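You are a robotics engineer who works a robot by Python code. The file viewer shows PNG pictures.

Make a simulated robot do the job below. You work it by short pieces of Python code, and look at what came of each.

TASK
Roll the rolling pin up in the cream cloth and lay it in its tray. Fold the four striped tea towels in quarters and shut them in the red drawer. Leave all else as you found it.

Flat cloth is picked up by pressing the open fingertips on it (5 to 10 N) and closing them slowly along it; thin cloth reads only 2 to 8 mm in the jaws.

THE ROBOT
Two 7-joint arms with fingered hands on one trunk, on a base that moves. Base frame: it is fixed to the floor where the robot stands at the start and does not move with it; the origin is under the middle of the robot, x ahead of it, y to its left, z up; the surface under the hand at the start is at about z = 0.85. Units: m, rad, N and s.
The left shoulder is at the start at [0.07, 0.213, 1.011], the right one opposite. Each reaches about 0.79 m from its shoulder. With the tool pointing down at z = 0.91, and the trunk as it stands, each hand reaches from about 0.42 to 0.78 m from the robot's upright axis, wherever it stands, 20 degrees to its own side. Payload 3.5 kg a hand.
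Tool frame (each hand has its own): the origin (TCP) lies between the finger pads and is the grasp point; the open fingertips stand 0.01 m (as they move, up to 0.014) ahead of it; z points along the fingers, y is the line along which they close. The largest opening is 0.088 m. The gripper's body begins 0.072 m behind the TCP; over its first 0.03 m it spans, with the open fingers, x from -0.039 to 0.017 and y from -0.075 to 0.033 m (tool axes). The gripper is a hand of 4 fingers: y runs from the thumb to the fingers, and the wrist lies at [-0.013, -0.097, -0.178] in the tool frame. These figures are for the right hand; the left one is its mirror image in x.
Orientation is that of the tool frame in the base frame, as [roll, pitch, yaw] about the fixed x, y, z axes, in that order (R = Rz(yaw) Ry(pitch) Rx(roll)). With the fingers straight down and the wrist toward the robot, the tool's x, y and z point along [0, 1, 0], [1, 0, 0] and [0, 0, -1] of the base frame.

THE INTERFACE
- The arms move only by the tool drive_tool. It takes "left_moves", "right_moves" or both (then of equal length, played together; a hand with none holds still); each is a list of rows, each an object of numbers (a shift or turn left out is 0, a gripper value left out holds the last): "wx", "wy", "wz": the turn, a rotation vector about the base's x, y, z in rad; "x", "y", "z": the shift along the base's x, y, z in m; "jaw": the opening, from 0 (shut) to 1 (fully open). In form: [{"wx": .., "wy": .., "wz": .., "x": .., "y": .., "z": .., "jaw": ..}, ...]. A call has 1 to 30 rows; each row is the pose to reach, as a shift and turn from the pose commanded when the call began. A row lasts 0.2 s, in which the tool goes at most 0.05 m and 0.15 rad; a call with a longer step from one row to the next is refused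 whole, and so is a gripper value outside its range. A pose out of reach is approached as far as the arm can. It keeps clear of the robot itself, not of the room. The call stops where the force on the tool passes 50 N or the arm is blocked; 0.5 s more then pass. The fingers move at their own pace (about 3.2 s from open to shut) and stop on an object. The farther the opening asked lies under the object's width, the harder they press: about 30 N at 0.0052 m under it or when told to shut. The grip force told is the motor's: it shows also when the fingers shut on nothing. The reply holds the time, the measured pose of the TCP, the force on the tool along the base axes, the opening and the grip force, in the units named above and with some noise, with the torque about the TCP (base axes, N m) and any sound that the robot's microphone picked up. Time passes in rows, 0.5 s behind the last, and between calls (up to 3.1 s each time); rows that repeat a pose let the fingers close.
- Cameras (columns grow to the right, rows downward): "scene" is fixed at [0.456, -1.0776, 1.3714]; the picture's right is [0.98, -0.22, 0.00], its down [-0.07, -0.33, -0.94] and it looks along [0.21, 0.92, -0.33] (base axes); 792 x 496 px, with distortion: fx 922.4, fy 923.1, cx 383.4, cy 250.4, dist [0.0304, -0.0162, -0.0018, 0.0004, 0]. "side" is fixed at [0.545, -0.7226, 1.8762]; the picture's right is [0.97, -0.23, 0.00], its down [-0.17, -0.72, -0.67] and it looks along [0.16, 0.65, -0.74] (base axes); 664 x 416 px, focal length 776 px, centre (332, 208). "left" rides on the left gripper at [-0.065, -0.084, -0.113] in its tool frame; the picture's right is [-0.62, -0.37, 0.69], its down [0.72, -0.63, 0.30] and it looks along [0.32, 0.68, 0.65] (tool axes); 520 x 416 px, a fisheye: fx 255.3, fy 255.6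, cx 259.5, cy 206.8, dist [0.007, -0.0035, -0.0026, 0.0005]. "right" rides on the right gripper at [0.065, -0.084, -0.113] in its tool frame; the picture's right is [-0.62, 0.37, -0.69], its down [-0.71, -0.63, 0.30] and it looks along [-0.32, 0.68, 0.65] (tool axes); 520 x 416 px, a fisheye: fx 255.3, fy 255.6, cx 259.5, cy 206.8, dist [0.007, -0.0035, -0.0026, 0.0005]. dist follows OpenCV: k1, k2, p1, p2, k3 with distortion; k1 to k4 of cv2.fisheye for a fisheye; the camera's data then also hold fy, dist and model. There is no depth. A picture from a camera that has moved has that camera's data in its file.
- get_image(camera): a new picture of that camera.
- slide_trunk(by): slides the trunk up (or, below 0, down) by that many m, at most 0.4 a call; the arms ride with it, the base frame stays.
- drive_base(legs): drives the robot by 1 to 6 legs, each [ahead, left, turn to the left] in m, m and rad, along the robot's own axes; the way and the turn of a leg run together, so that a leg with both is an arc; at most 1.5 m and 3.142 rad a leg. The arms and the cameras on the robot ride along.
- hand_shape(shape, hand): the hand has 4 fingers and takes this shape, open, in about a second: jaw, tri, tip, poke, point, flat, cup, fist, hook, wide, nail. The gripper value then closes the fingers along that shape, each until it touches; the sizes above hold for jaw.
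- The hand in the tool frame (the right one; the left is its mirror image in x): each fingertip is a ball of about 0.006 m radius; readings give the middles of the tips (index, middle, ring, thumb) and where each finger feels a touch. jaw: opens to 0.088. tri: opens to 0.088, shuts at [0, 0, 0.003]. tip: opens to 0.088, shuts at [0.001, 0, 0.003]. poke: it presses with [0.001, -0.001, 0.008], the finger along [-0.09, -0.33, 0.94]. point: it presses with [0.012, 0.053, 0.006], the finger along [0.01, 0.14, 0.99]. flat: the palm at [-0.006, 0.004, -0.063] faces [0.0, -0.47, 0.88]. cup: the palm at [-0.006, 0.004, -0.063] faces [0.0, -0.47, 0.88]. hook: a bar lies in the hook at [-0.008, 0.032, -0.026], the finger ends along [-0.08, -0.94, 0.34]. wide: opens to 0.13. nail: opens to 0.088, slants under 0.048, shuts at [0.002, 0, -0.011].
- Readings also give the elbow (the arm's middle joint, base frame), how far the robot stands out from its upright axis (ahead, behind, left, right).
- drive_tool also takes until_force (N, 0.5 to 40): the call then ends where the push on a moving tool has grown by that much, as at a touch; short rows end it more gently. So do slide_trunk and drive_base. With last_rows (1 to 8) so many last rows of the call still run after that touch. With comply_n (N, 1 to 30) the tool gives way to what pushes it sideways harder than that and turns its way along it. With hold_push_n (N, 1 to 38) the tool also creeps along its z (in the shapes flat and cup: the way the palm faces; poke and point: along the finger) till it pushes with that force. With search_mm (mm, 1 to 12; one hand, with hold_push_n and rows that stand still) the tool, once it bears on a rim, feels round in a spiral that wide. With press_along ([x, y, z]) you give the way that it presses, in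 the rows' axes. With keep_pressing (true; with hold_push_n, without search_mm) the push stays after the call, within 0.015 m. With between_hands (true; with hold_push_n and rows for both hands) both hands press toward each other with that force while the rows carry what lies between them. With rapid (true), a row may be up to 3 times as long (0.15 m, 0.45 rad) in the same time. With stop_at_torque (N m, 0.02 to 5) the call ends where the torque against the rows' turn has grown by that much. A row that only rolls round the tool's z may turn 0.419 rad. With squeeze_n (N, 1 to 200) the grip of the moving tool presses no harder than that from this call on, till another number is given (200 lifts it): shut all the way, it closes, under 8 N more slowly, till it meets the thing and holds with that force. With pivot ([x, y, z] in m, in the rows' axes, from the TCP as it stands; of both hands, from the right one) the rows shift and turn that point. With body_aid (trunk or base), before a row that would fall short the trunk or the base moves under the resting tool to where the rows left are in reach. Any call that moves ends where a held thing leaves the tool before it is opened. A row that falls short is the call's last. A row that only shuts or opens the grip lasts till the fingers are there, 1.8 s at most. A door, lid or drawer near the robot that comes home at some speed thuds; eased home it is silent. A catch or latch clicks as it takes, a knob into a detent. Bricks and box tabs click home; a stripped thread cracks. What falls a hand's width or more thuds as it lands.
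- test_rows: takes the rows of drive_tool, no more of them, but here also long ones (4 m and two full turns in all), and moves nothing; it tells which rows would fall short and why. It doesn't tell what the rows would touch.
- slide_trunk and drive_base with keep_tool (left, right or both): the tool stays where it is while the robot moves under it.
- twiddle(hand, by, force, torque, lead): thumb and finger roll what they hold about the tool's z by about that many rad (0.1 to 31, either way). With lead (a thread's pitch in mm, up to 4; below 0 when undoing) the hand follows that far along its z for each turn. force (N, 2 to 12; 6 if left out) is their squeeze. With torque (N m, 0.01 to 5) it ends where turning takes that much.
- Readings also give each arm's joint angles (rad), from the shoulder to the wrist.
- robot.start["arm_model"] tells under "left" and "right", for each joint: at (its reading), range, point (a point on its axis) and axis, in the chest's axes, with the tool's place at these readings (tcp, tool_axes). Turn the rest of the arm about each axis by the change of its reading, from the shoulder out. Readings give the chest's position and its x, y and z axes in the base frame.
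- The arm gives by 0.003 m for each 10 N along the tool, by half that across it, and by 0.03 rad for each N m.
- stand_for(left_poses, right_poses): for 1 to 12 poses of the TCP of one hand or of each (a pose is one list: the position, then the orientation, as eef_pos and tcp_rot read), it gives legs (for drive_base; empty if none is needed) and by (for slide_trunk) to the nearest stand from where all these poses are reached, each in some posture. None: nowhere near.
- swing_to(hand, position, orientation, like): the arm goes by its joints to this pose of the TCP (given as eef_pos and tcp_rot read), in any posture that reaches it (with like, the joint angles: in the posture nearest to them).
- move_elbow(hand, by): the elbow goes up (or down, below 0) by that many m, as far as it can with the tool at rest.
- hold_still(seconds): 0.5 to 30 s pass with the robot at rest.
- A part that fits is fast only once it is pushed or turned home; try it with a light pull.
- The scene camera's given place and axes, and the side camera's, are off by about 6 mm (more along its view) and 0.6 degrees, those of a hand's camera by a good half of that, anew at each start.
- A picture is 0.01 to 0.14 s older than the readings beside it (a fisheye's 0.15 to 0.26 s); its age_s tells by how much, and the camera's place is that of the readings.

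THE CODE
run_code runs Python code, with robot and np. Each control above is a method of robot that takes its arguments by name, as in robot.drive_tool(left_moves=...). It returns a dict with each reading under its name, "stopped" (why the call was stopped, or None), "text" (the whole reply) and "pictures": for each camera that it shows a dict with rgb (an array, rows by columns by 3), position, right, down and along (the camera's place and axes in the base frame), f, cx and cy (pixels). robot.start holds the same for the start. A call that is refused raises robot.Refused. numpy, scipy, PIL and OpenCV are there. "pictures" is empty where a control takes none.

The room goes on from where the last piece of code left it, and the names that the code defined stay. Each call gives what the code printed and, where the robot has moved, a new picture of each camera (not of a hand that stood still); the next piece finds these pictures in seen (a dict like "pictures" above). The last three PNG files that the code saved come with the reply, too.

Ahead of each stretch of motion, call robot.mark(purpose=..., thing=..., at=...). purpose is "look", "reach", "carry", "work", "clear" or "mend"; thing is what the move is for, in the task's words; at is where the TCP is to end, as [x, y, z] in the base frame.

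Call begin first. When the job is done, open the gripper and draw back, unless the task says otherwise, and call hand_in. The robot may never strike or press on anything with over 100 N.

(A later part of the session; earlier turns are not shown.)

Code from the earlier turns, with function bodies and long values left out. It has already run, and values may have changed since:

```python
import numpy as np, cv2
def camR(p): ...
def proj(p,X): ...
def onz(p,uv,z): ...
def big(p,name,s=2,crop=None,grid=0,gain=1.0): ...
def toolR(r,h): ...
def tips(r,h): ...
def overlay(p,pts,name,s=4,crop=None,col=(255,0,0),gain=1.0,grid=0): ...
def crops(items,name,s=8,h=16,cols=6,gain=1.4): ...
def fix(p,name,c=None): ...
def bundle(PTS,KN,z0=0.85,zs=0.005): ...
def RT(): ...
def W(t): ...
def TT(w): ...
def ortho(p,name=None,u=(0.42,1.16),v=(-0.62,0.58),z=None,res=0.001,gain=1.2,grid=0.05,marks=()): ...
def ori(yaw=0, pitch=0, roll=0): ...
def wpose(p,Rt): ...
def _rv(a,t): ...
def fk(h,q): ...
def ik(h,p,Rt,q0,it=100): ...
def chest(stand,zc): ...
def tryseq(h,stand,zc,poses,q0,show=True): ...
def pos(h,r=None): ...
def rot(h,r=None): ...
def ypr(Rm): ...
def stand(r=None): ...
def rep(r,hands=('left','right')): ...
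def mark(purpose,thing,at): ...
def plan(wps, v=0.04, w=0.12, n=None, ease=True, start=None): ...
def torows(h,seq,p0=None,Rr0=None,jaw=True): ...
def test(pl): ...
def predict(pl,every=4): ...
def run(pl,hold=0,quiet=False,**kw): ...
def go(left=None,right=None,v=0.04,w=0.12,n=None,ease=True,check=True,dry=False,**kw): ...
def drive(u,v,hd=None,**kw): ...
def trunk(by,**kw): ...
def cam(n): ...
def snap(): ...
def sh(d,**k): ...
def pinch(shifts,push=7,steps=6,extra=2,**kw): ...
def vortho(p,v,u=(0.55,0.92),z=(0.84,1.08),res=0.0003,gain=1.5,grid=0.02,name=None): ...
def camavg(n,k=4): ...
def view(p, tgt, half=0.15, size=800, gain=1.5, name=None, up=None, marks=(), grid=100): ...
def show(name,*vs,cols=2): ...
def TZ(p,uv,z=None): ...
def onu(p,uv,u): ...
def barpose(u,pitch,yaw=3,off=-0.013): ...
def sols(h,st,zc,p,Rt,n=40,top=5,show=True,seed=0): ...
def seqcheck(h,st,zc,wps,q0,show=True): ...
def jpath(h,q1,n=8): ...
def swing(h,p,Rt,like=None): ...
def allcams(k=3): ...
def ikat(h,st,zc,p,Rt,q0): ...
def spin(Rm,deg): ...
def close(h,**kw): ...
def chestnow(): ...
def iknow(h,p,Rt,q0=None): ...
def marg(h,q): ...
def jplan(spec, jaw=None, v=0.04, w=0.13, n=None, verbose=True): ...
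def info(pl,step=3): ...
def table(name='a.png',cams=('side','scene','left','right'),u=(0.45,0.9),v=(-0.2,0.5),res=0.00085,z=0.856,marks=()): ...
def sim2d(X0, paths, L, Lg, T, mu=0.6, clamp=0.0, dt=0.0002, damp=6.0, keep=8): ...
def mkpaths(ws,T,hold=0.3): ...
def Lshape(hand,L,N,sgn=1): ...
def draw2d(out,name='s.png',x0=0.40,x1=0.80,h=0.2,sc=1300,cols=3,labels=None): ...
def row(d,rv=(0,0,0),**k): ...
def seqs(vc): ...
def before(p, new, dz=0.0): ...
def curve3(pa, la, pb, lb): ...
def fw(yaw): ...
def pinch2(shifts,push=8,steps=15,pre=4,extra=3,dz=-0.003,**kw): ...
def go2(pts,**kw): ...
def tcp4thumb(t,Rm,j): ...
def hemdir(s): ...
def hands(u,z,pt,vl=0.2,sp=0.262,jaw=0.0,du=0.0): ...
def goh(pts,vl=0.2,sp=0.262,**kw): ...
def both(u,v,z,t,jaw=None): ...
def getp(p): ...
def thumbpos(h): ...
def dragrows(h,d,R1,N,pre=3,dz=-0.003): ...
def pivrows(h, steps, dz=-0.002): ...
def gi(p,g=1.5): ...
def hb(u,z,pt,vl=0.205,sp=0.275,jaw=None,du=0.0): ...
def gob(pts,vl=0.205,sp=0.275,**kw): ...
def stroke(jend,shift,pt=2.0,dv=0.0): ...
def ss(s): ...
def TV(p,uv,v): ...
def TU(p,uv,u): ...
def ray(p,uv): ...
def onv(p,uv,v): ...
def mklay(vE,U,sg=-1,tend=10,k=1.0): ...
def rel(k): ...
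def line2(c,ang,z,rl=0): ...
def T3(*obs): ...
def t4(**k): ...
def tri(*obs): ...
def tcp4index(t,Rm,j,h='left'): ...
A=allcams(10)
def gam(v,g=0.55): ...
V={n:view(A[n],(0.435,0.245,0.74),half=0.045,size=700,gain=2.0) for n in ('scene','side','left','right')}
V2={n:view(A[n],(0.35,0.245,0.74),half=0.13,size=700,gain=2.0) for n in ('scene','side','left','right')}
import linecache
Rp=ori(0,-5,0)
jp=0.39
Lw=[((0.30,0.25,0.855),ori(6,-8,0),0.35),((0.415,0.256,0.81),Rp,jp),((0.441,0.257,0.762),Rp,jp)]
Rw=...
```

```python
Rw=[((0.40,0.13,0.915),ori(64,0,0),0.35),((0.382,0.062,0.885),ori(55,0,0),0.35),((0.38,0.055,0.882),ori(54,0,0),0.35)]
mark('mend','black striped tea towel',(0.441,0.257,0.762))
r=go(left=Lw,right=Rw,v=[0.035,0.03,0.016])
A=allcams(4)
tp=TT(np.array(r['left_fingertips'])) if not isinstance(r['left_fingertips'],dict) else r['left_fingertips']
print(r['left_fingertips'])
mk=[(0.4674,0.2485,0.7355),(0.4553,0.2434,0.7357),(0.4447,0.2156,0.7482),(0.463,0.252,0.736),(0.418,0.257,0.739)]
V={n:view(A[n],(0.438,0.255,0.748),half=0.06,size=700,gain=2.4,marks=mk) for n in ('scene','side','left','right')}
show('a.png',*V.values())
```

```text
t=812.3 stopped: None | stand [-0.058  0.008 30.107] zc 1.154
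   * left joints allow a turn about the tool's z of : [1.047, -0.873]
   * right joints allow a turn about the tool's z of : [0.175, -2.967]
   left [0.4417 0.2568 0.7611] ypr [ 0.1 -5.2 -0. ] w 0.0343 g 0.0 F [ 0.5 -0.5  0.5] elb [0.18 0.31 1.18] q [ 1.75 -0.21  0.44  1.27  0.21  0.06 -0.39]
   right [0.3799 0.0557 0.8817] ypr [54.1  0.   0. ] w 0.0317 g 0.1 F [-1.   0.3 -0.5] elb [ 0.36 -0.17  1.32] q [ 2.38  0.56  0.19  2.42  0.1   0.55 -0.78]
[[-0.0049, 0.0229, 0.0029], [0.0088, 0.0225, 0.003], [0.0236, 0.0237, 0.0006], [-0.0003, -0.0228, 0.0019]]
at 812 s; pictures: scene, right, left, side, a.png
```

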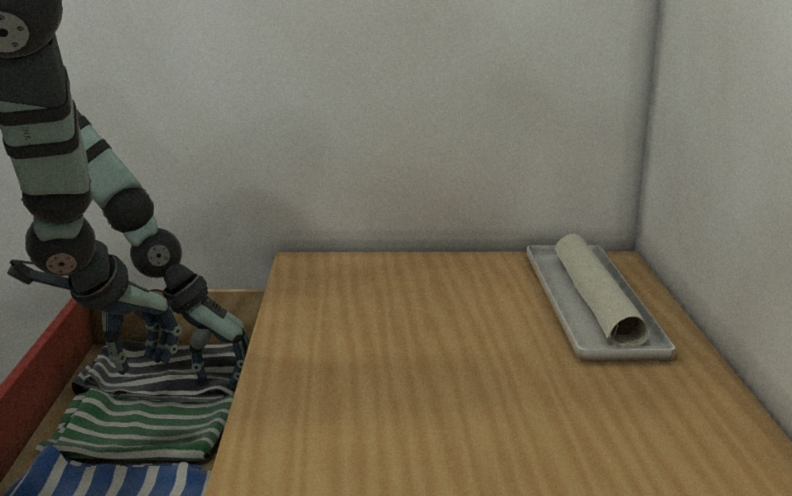

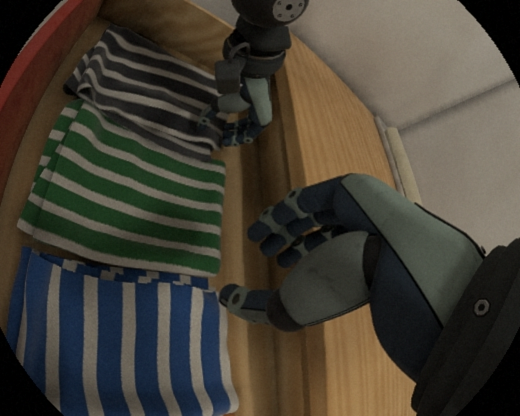

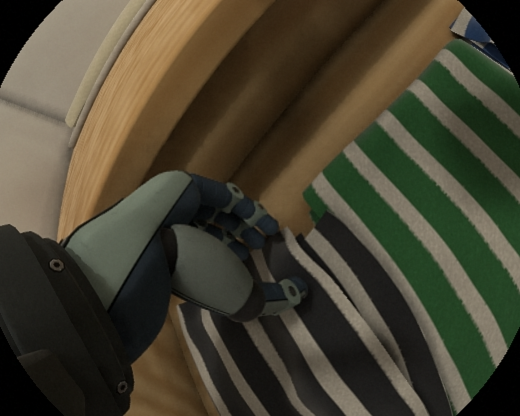

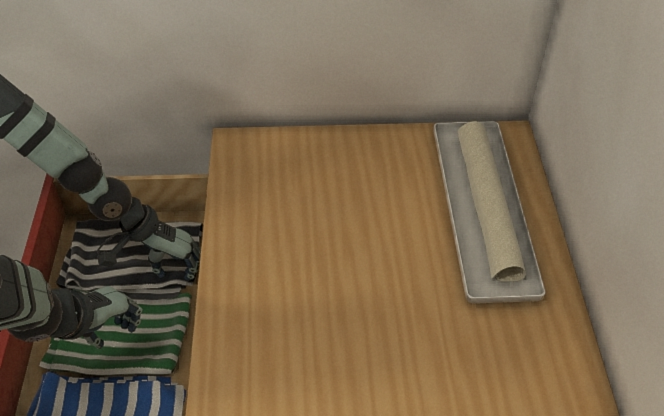

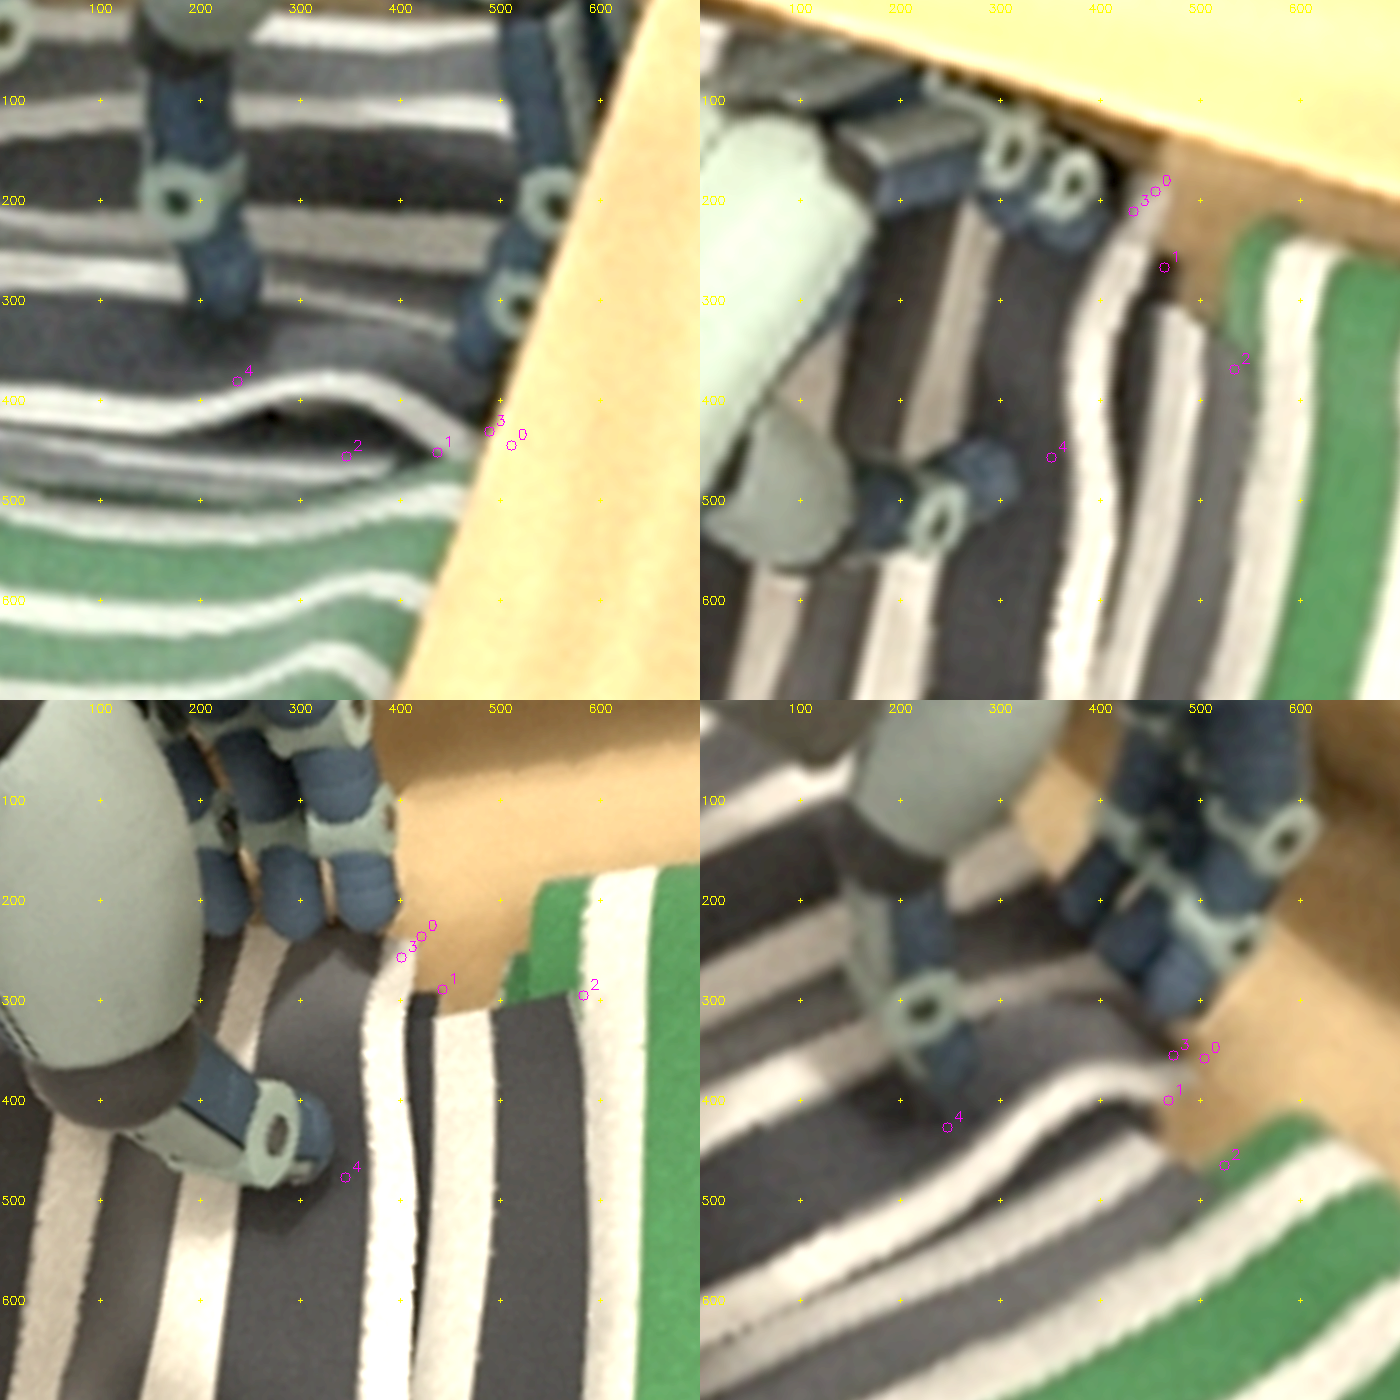

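```python
mark('mend','black striped tea towel',(0.440,0.26,0.745))
r=go(left=[((0.440,0.260,0.7448),Rp,jp)],n=4,hold=1)
print({k:v for k,v in r.items() if 'touch' in k or 'feel' in k})
A=allcams(4)
V={n:view(A[n],(0.438,0.255,0.745),half=0.05,size=700,gain=2.4) for n in ('scene','side','left','right')}
show('a.png',*V.values())
```

```text
t=813.4 stopped: None | stand [-0.058  0.008 30.107] zc 1.154
   * left joints allow a turn about the tool's z of : [1.047, -0.873]
   left [0.4395 0.2603 0.7454] ypr [-0.  -5.2  0. ] w 0.0343 g 0.0 F [ 0.4 -0.7  0.6] elb [0.18 0.31 1.17] q [ 1.71 -0.21  0.42  1.24  0.2   0.07 -0.4 ]
{}
at 813 s; pictures: scene, left, side, a.png
```

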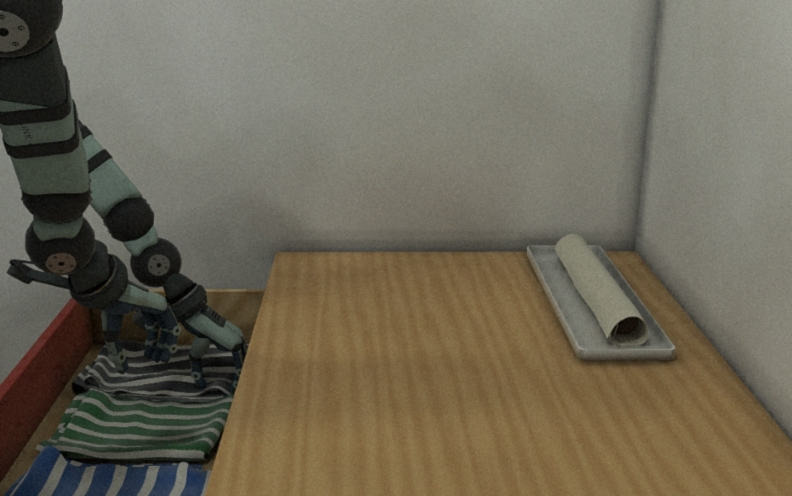

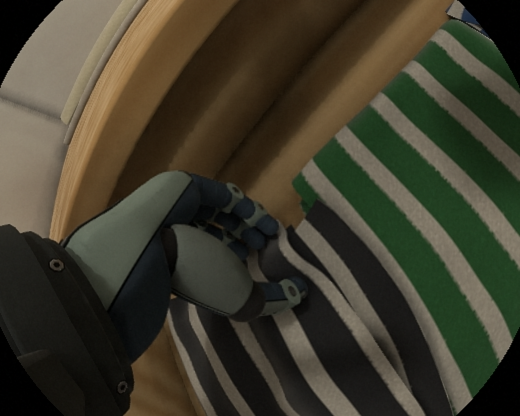

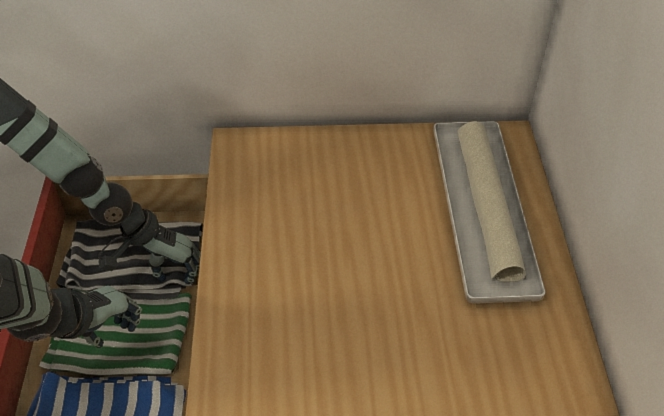

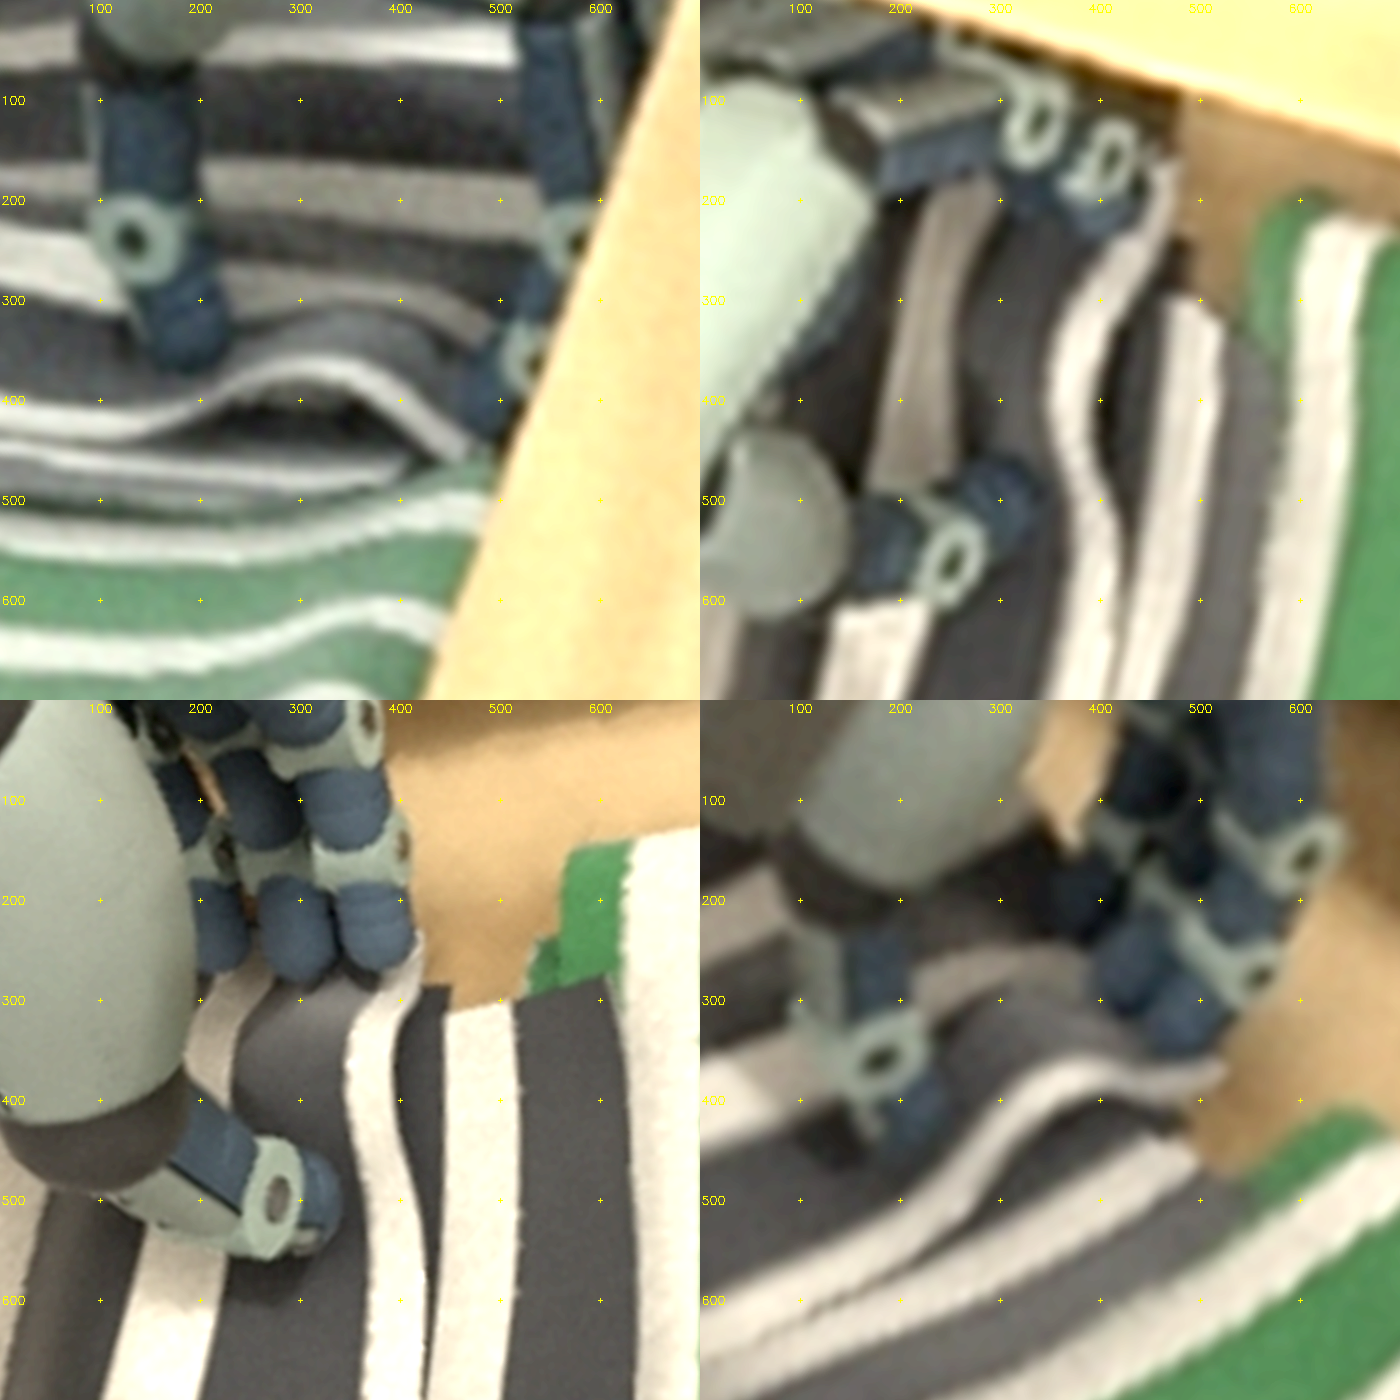

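```python
mark('mend','black striped tea towel',(0.440,0.26,0.745))
r=go(left=[((0.441,0.260,0.7452),Rp,0.15)],n=5,ease=False)
A=allcams(5)
V={n:view(A[n],(0.438,0.255,0.745),half=0.04,size=700,gain=2.2) for n in ('scene','side','left','right')}
show('a.png',*[gam(v,0.65) for v in V.values()])
```

```text
t=815.7 stopped: None | stand [-0.058  0.008 30.107] zc 1.154
   * left joints allow a turn about the tool's z of : [1.047, -0.873]
   left [0.4419 0.2598 0.7459] ypr [-0.4 -4.7 -0. ] w 0.0092 g 4.3 F [ 0.7 -0.6  2.7] elb [0.18 0.31 1.17] q [ 1.71 -0.21  0.42  1.24  0.19  0.08 -0.41]
at 817 s; pictures: scene, left, side, a.png
```

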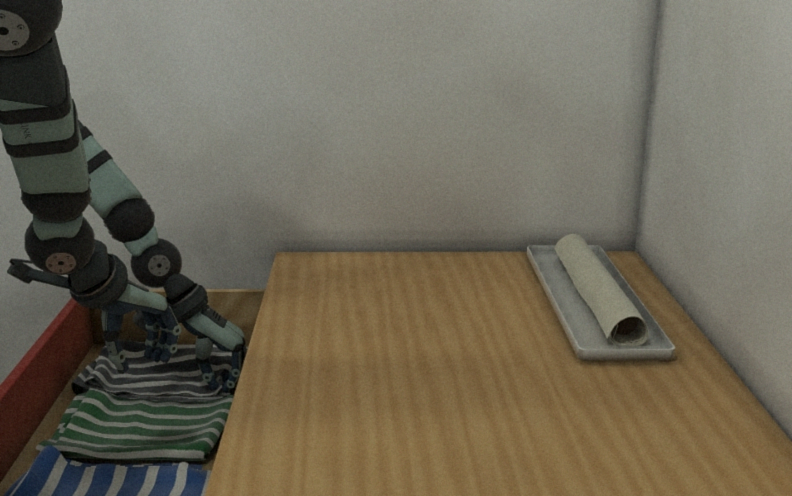

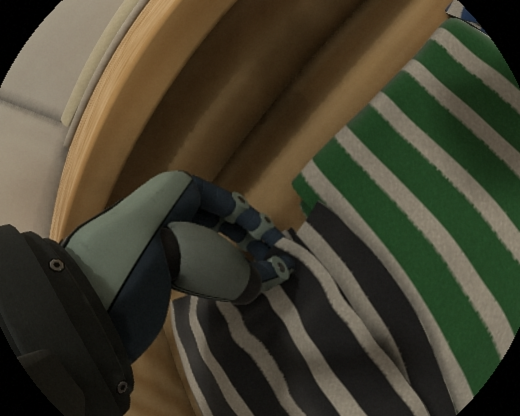

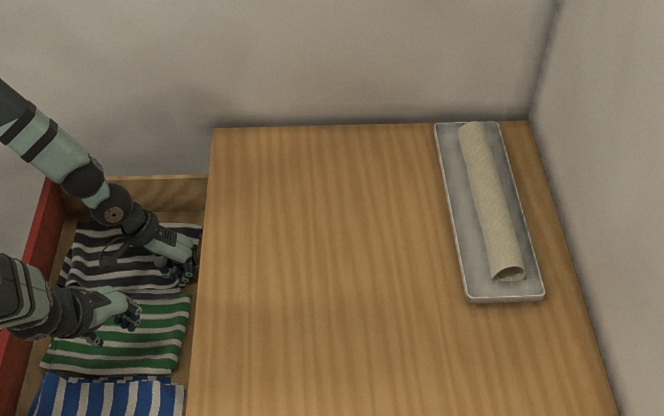

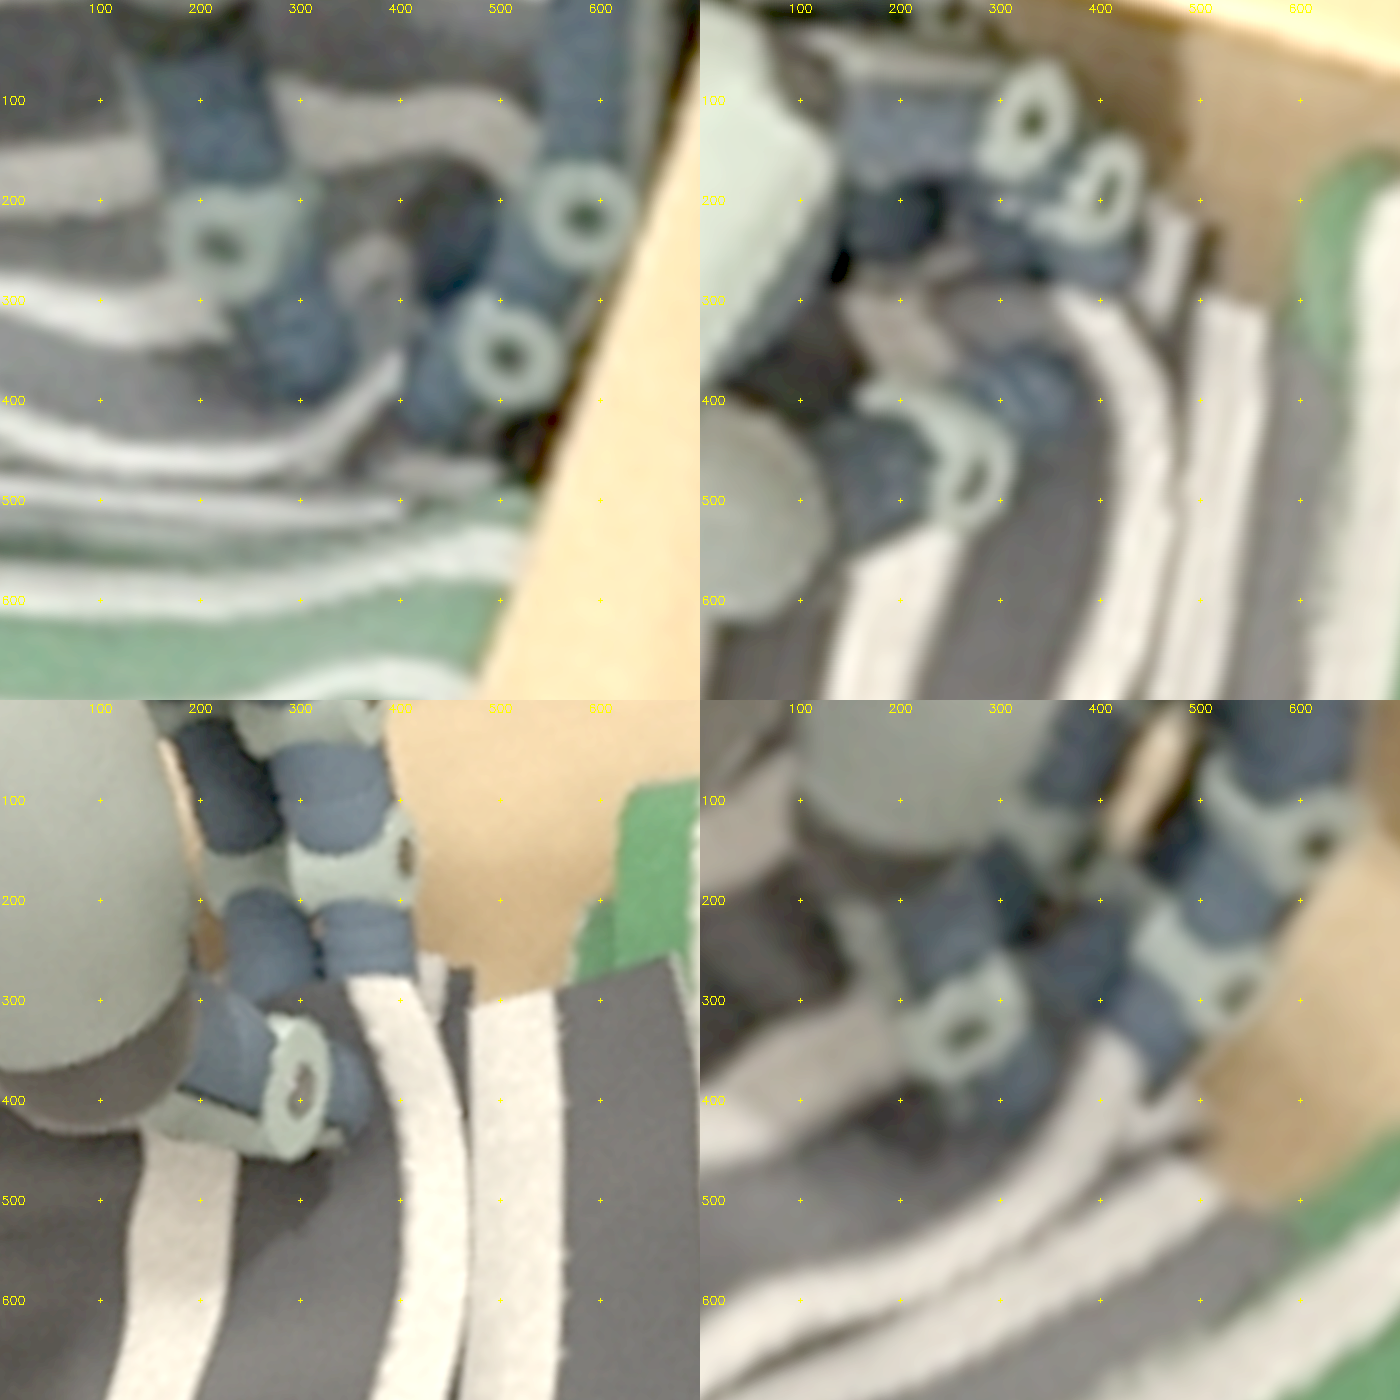

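```python
mark('mend','black striped tea towel',(0.441,0.258,0.76))
r=close('left')
r=go(left=[((0.441,0.258,0.759),Rp,None)],n=3)
A=allcams(5)
V={n:view(A[n],(0.438,0.255,0.748),half=0.05,size=700,gain=2.2) for n in ('scene','side','left','right')}
show('a.png',*[gam(v,0.65) for v in V.values()])
```

```text
t=817.7 stopped: None | stand [-0.058  0.008 30.107] zc 1.154
   * left_mean force : [0.43, -0.47, 1.36]
   * right_mean force : [-0.98, 0.28, -0.31]
   * left joints allow a turn about the tool's z of : [1.047, -0.873]
   left [0.4417 0.2598 0.7454] ypr [-0.4 -4.7 -0. ] w 0.004 g 30.4 F [ 0.7 -0.4  1.5] elb [0.18 0.31 1.17] q [ 1.7  -0.21  0.42  1.24  0.19  0.08 -0.41]
[[-0.0045, 0.0092, 0.0034], [0.0095, 0.0083, 0.0019], [0.0229, 0.0051, 0.0019], [-0.0017, -0.0026, 0.0]]
t=819.1 stopped: None | stand [-0.058  0.008 30.107] zc 1.154
   * left joints allow a turn about the tool's z of : [1.047, -0.873]
   left [0.4405 0.258  0.7581] ypr [ 0.1 -4.8 -0. ] w 0.0013 g 29.9 F [ 0.5 -0.3  0.2] elb [0.18 0.31 1.18] q [ 1.75 -0.21  0.43  1.28  0.2   0.08 -0.39]
at 819 s; pictures: scene, left, side, a.png
```

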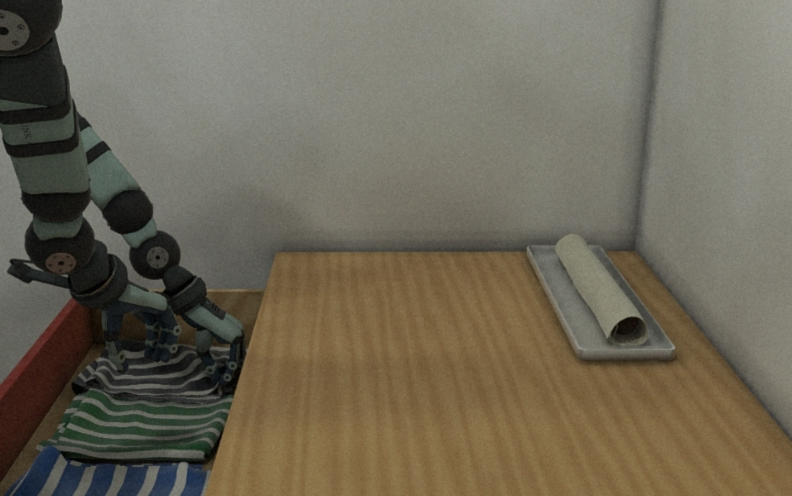

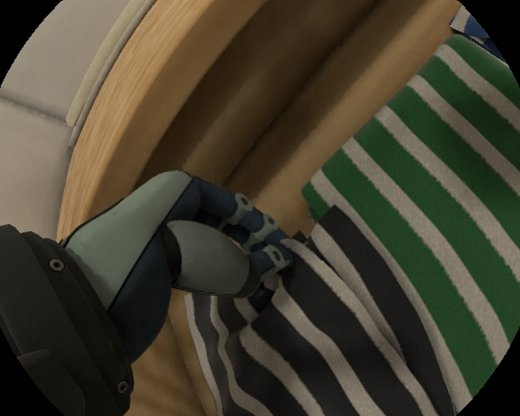

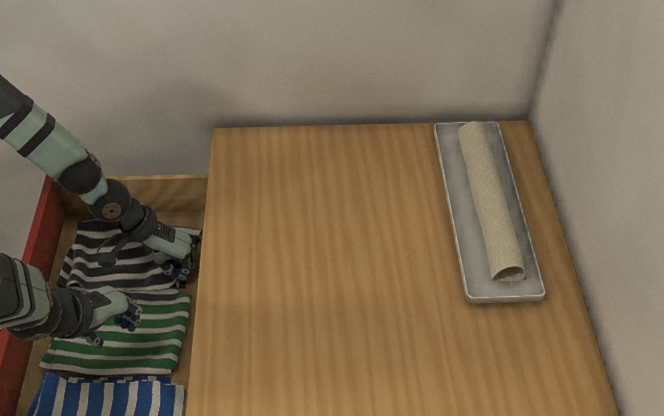

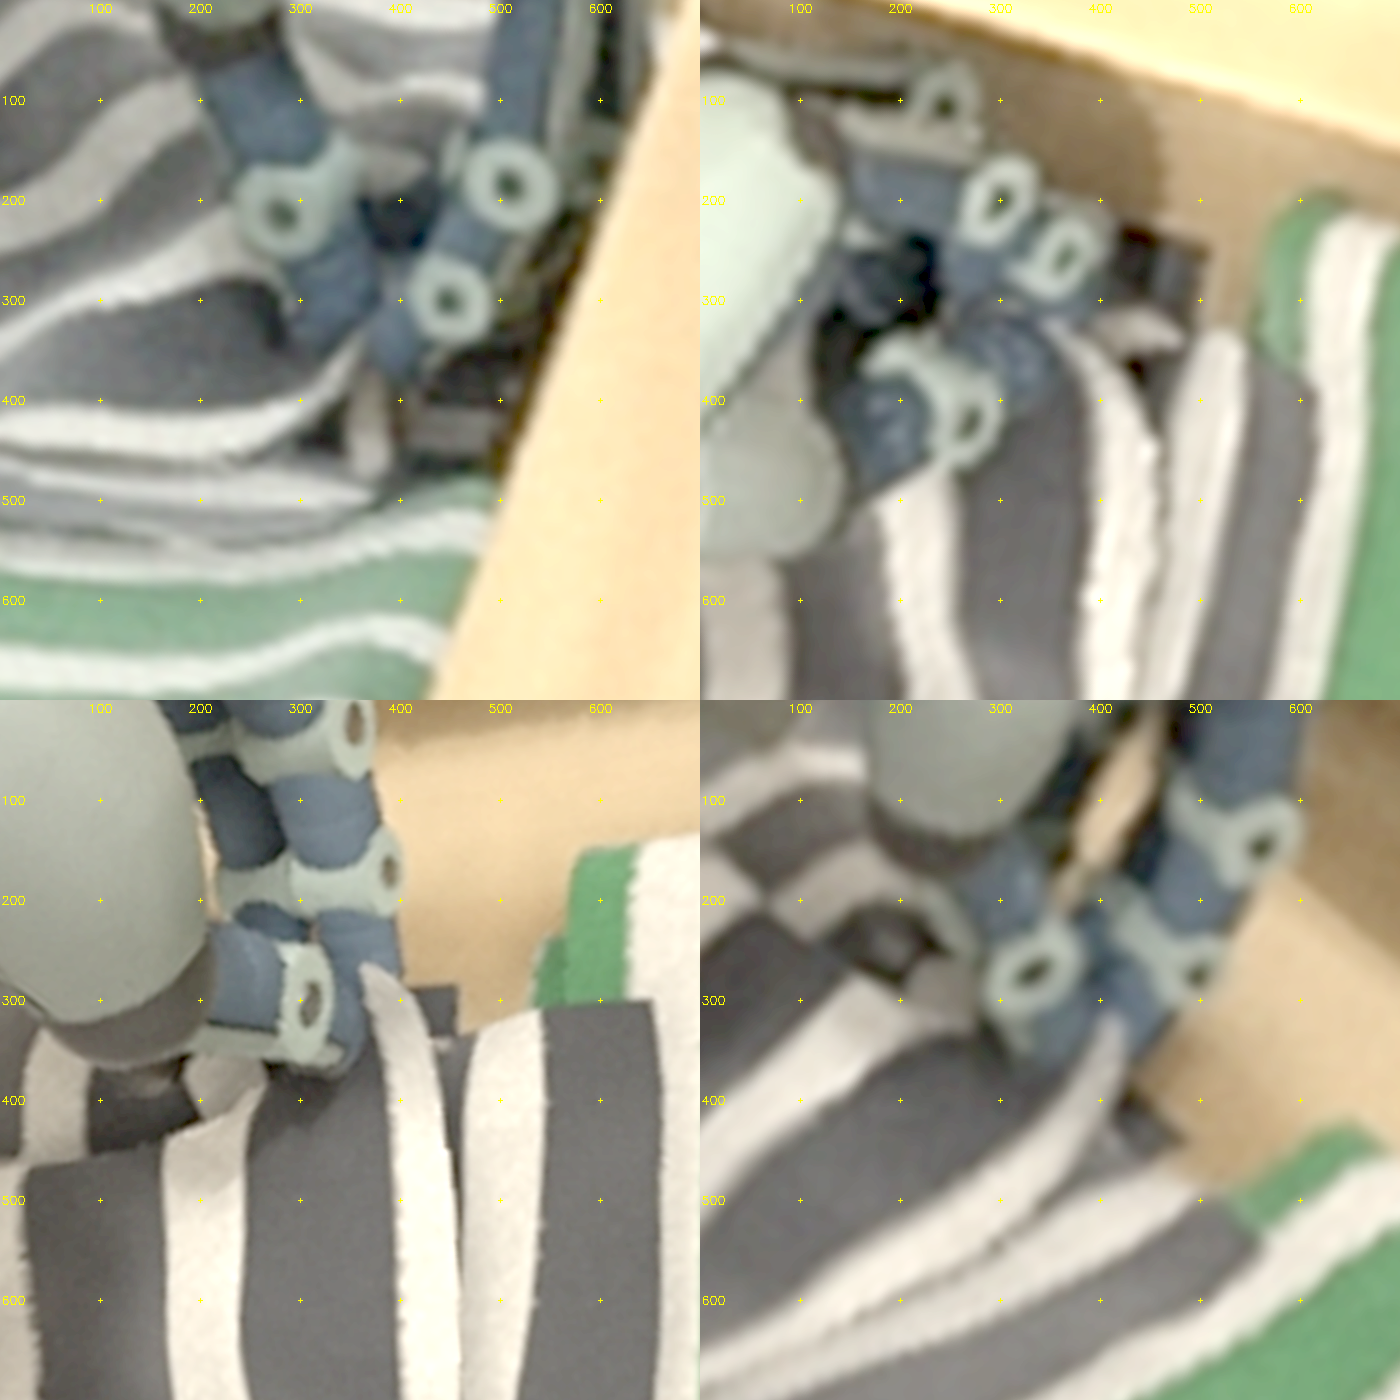

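```python
V={n:view(A[n],(0.40,0.29,0.745),half=0.12,size=700,gain=2.2) for n in ('scene','side','left','right')}
show('a.png',*[gam(v,0.7) for v in V.values()])
print(r['left_fingertips'])
```

```text
[[-0.006, 0.0081, 0.003], [0.0076, 0.0071, 0.0027], [0.023, 0.002, 0.0014], [-0.0018, -0.0024, 0.0009]]
at 819 s; pictures: a.png
```

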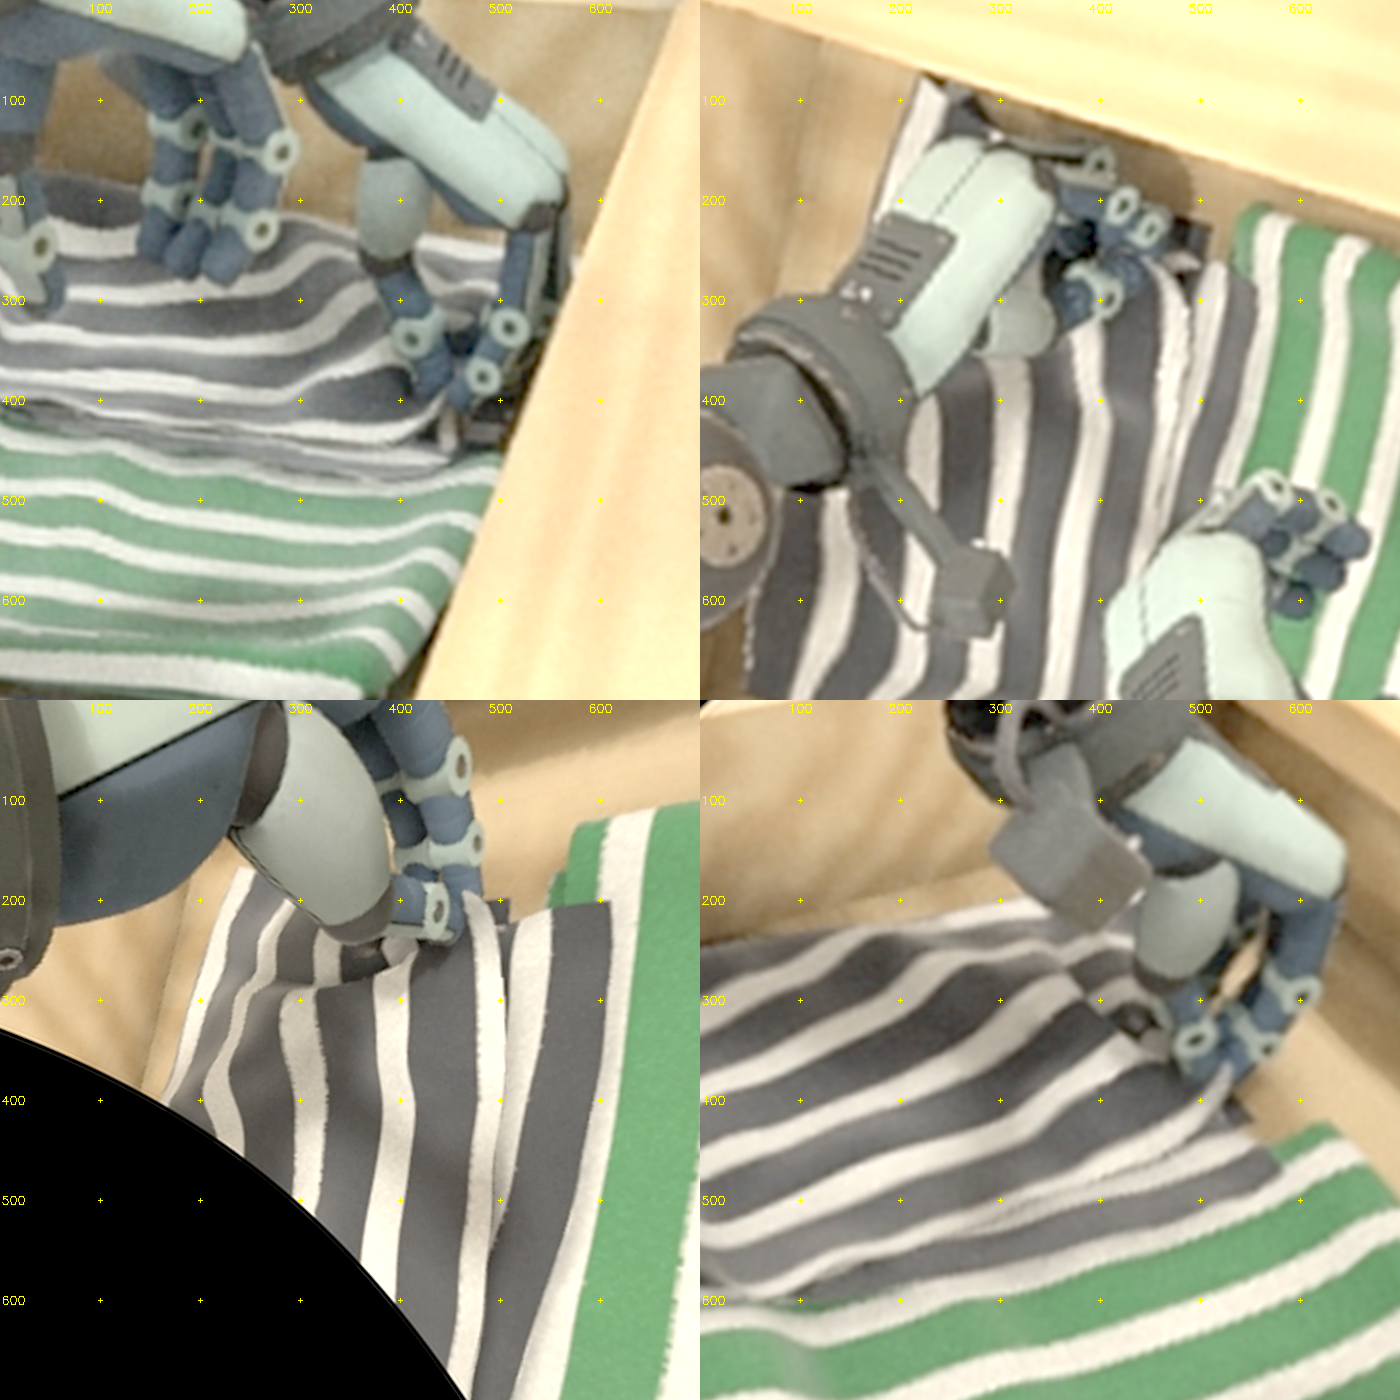

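```python
mark('mend','black striped tea towel',(0.441,0.238,0.763))
r=go(left=[((0.441,0.238,0.763),Rp,None)],n=5)
A=allcams(4)
V={n:view(A[n],(0.42,0.26,0.745),half=0.09,size=700,gain=2.2) for n in ('scene','side','left','right')}
show('a.png',*[gam(v,0.7) for v in V.values()])
```

```text
t=820.7 stopped: None | stand [-0.058  0.008 30.107] zc 1.155
   * left joints allow a turn about the tool's z of : [1.222, -0.873]
   left [0.4411 0.2381 0.7633] ypr [ 0.1 -5.4  0. ] w 0.0013 g 30.0 F [ 0.1 -0.2  0.3] elb [0.18 0.3  1.18] q [ 1.75 -0.23  0.48  1.28  0.26  0.08 -0.39]
at 821 s; pictures: scene, left, side, a.png
```

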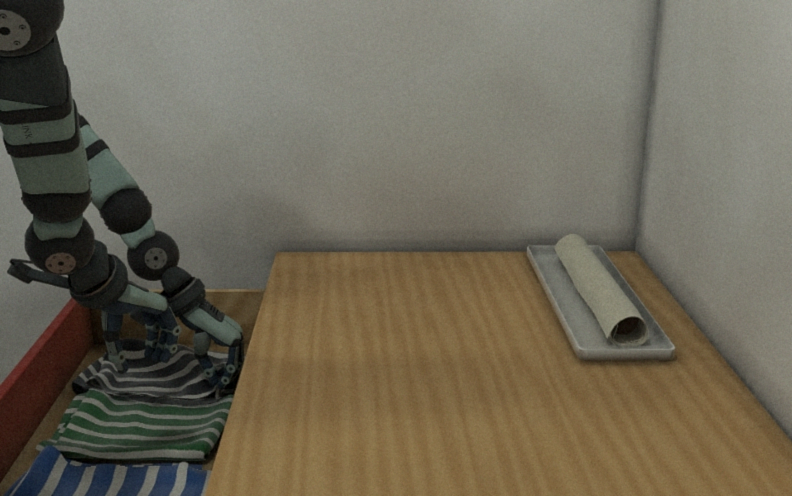

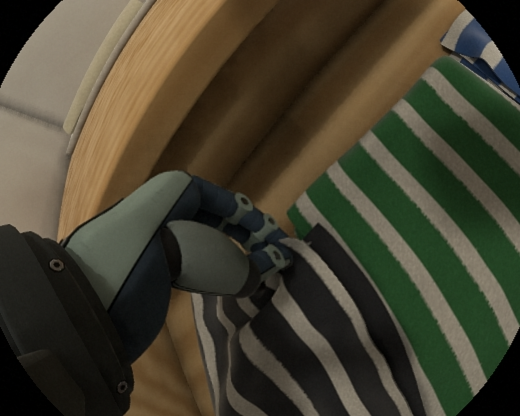

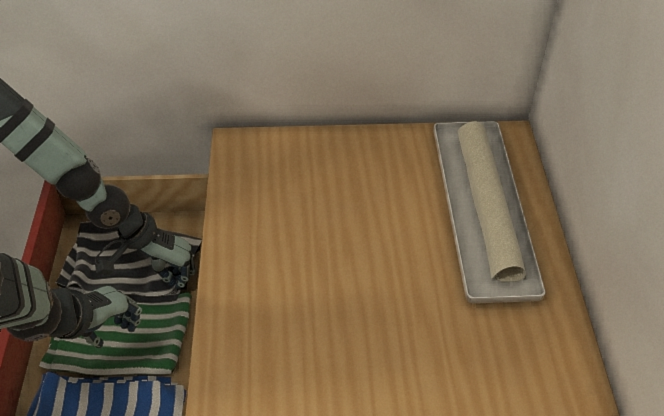

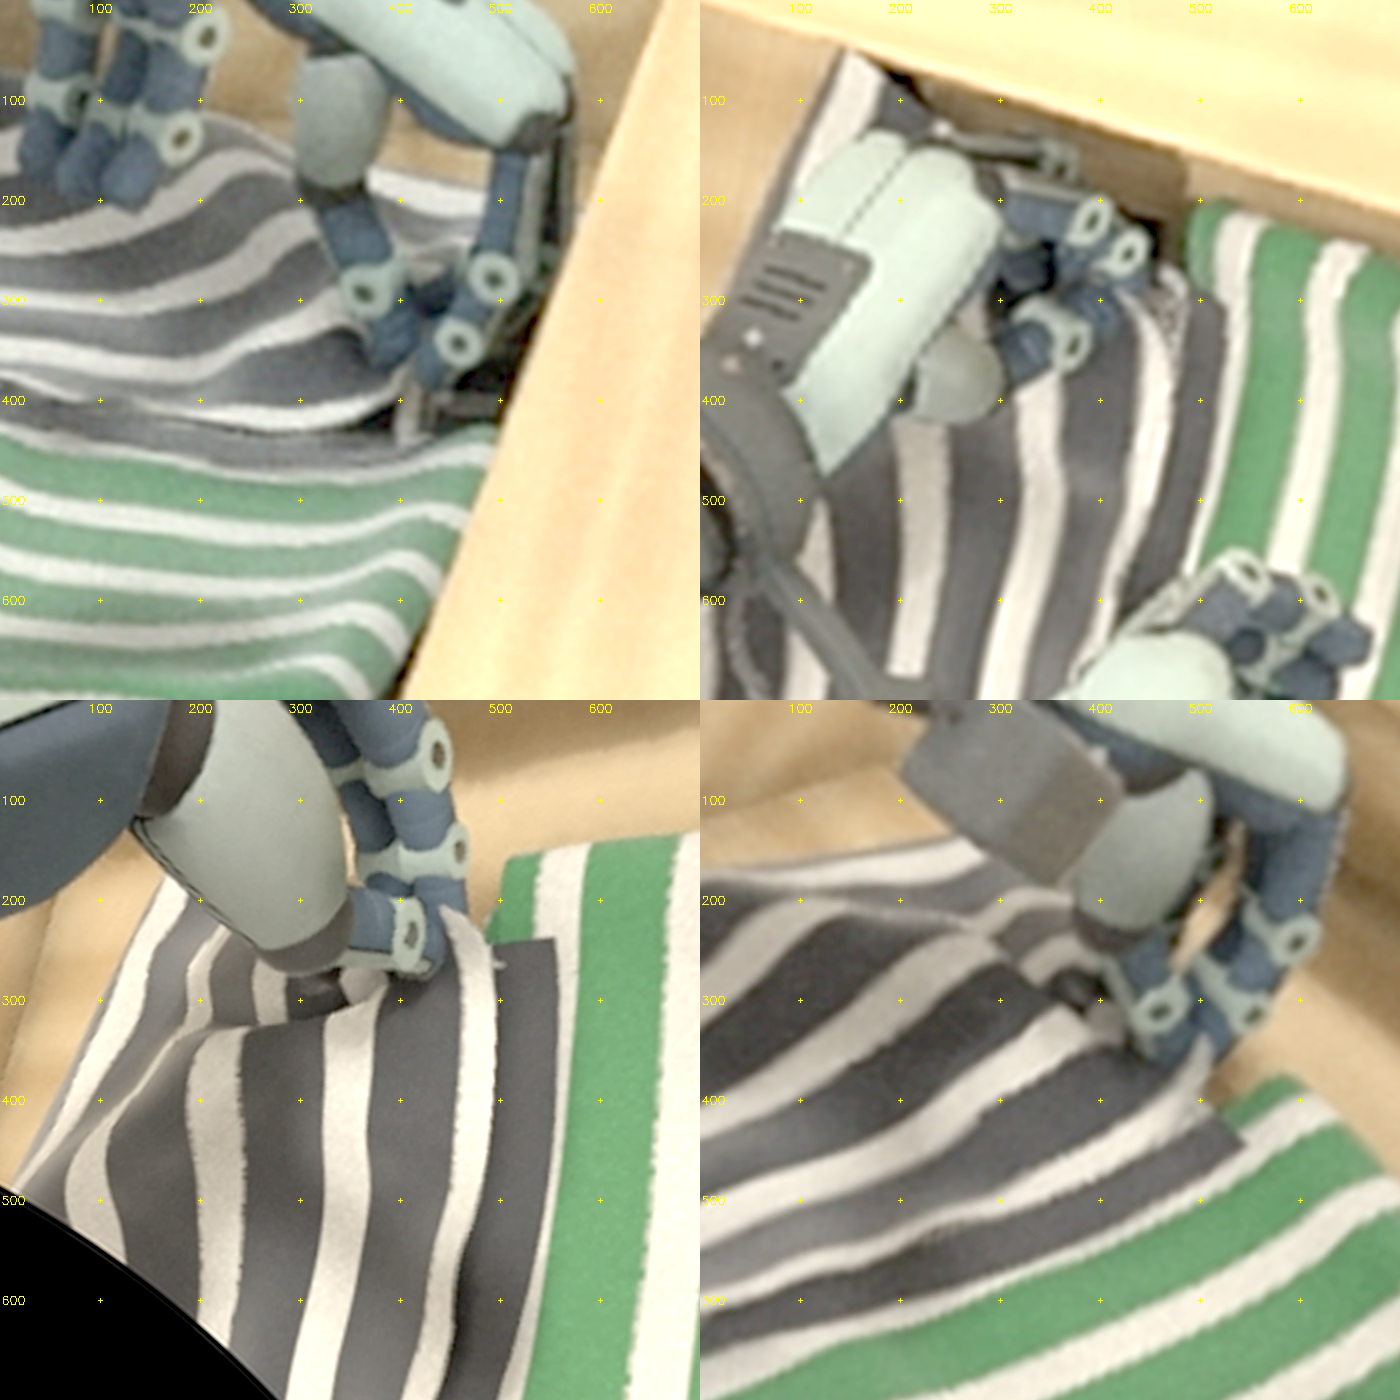

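```python
mark('clear','black striped tea towel',(0.40,0.235,0.85))
r=go(left=[((0.444,0.237,0.763),ori(0,-3,0),0.46)],n=7,ease=False)
r=go(left=[((0.441,0.237,0.79),ori(0,0,0),0.46),((0.395,0.235,0.86),ori(0,3,0),0.46)],v=0.025)
A=allcams(4)
V={n:view(A[n],(0.39,0.28,0.745),half=0.13,size=700,gain=2.2) for n in ('scene','side','left','right')}
show('a.png',*[gam(v,0.75) for v in V.values()])
```

```text
t=822.7 stopped: None | stand [-0.058  0.008 30.107] zc 1.155
   * left joints allow a turn about the tool's z of : [1.222, -0.873]
   left [0.4438 0.2371 0.7632] ypr [-0.  -3.1  0.1] w 0.037 g 0.1 F [ 0.3 -0.4  0.6] elb [0.18 0.3  1.18] q [ 1.75 -0.23  0.48  1.3   0.25  0.13 -0.39]
t=824.2 stopped: None | stand [-0.058  0.008 30.107] zc 1.155
   * left joints allow a turn about the tool's z of : [2.618, -0.873]
   left [0.3952 0.235  0.86  ] ypr [ 0.1  3.3 -0.4] w 0.0403 g 0.0 F [ 0.2 -0.7  0.5] elb [0.15 0.32 1.28] q [ 2.09 -0.09  0.56  1.81  0.25  0.37 -0.3 ]
at 824 s; pictures: scene, left, side, a.png
```

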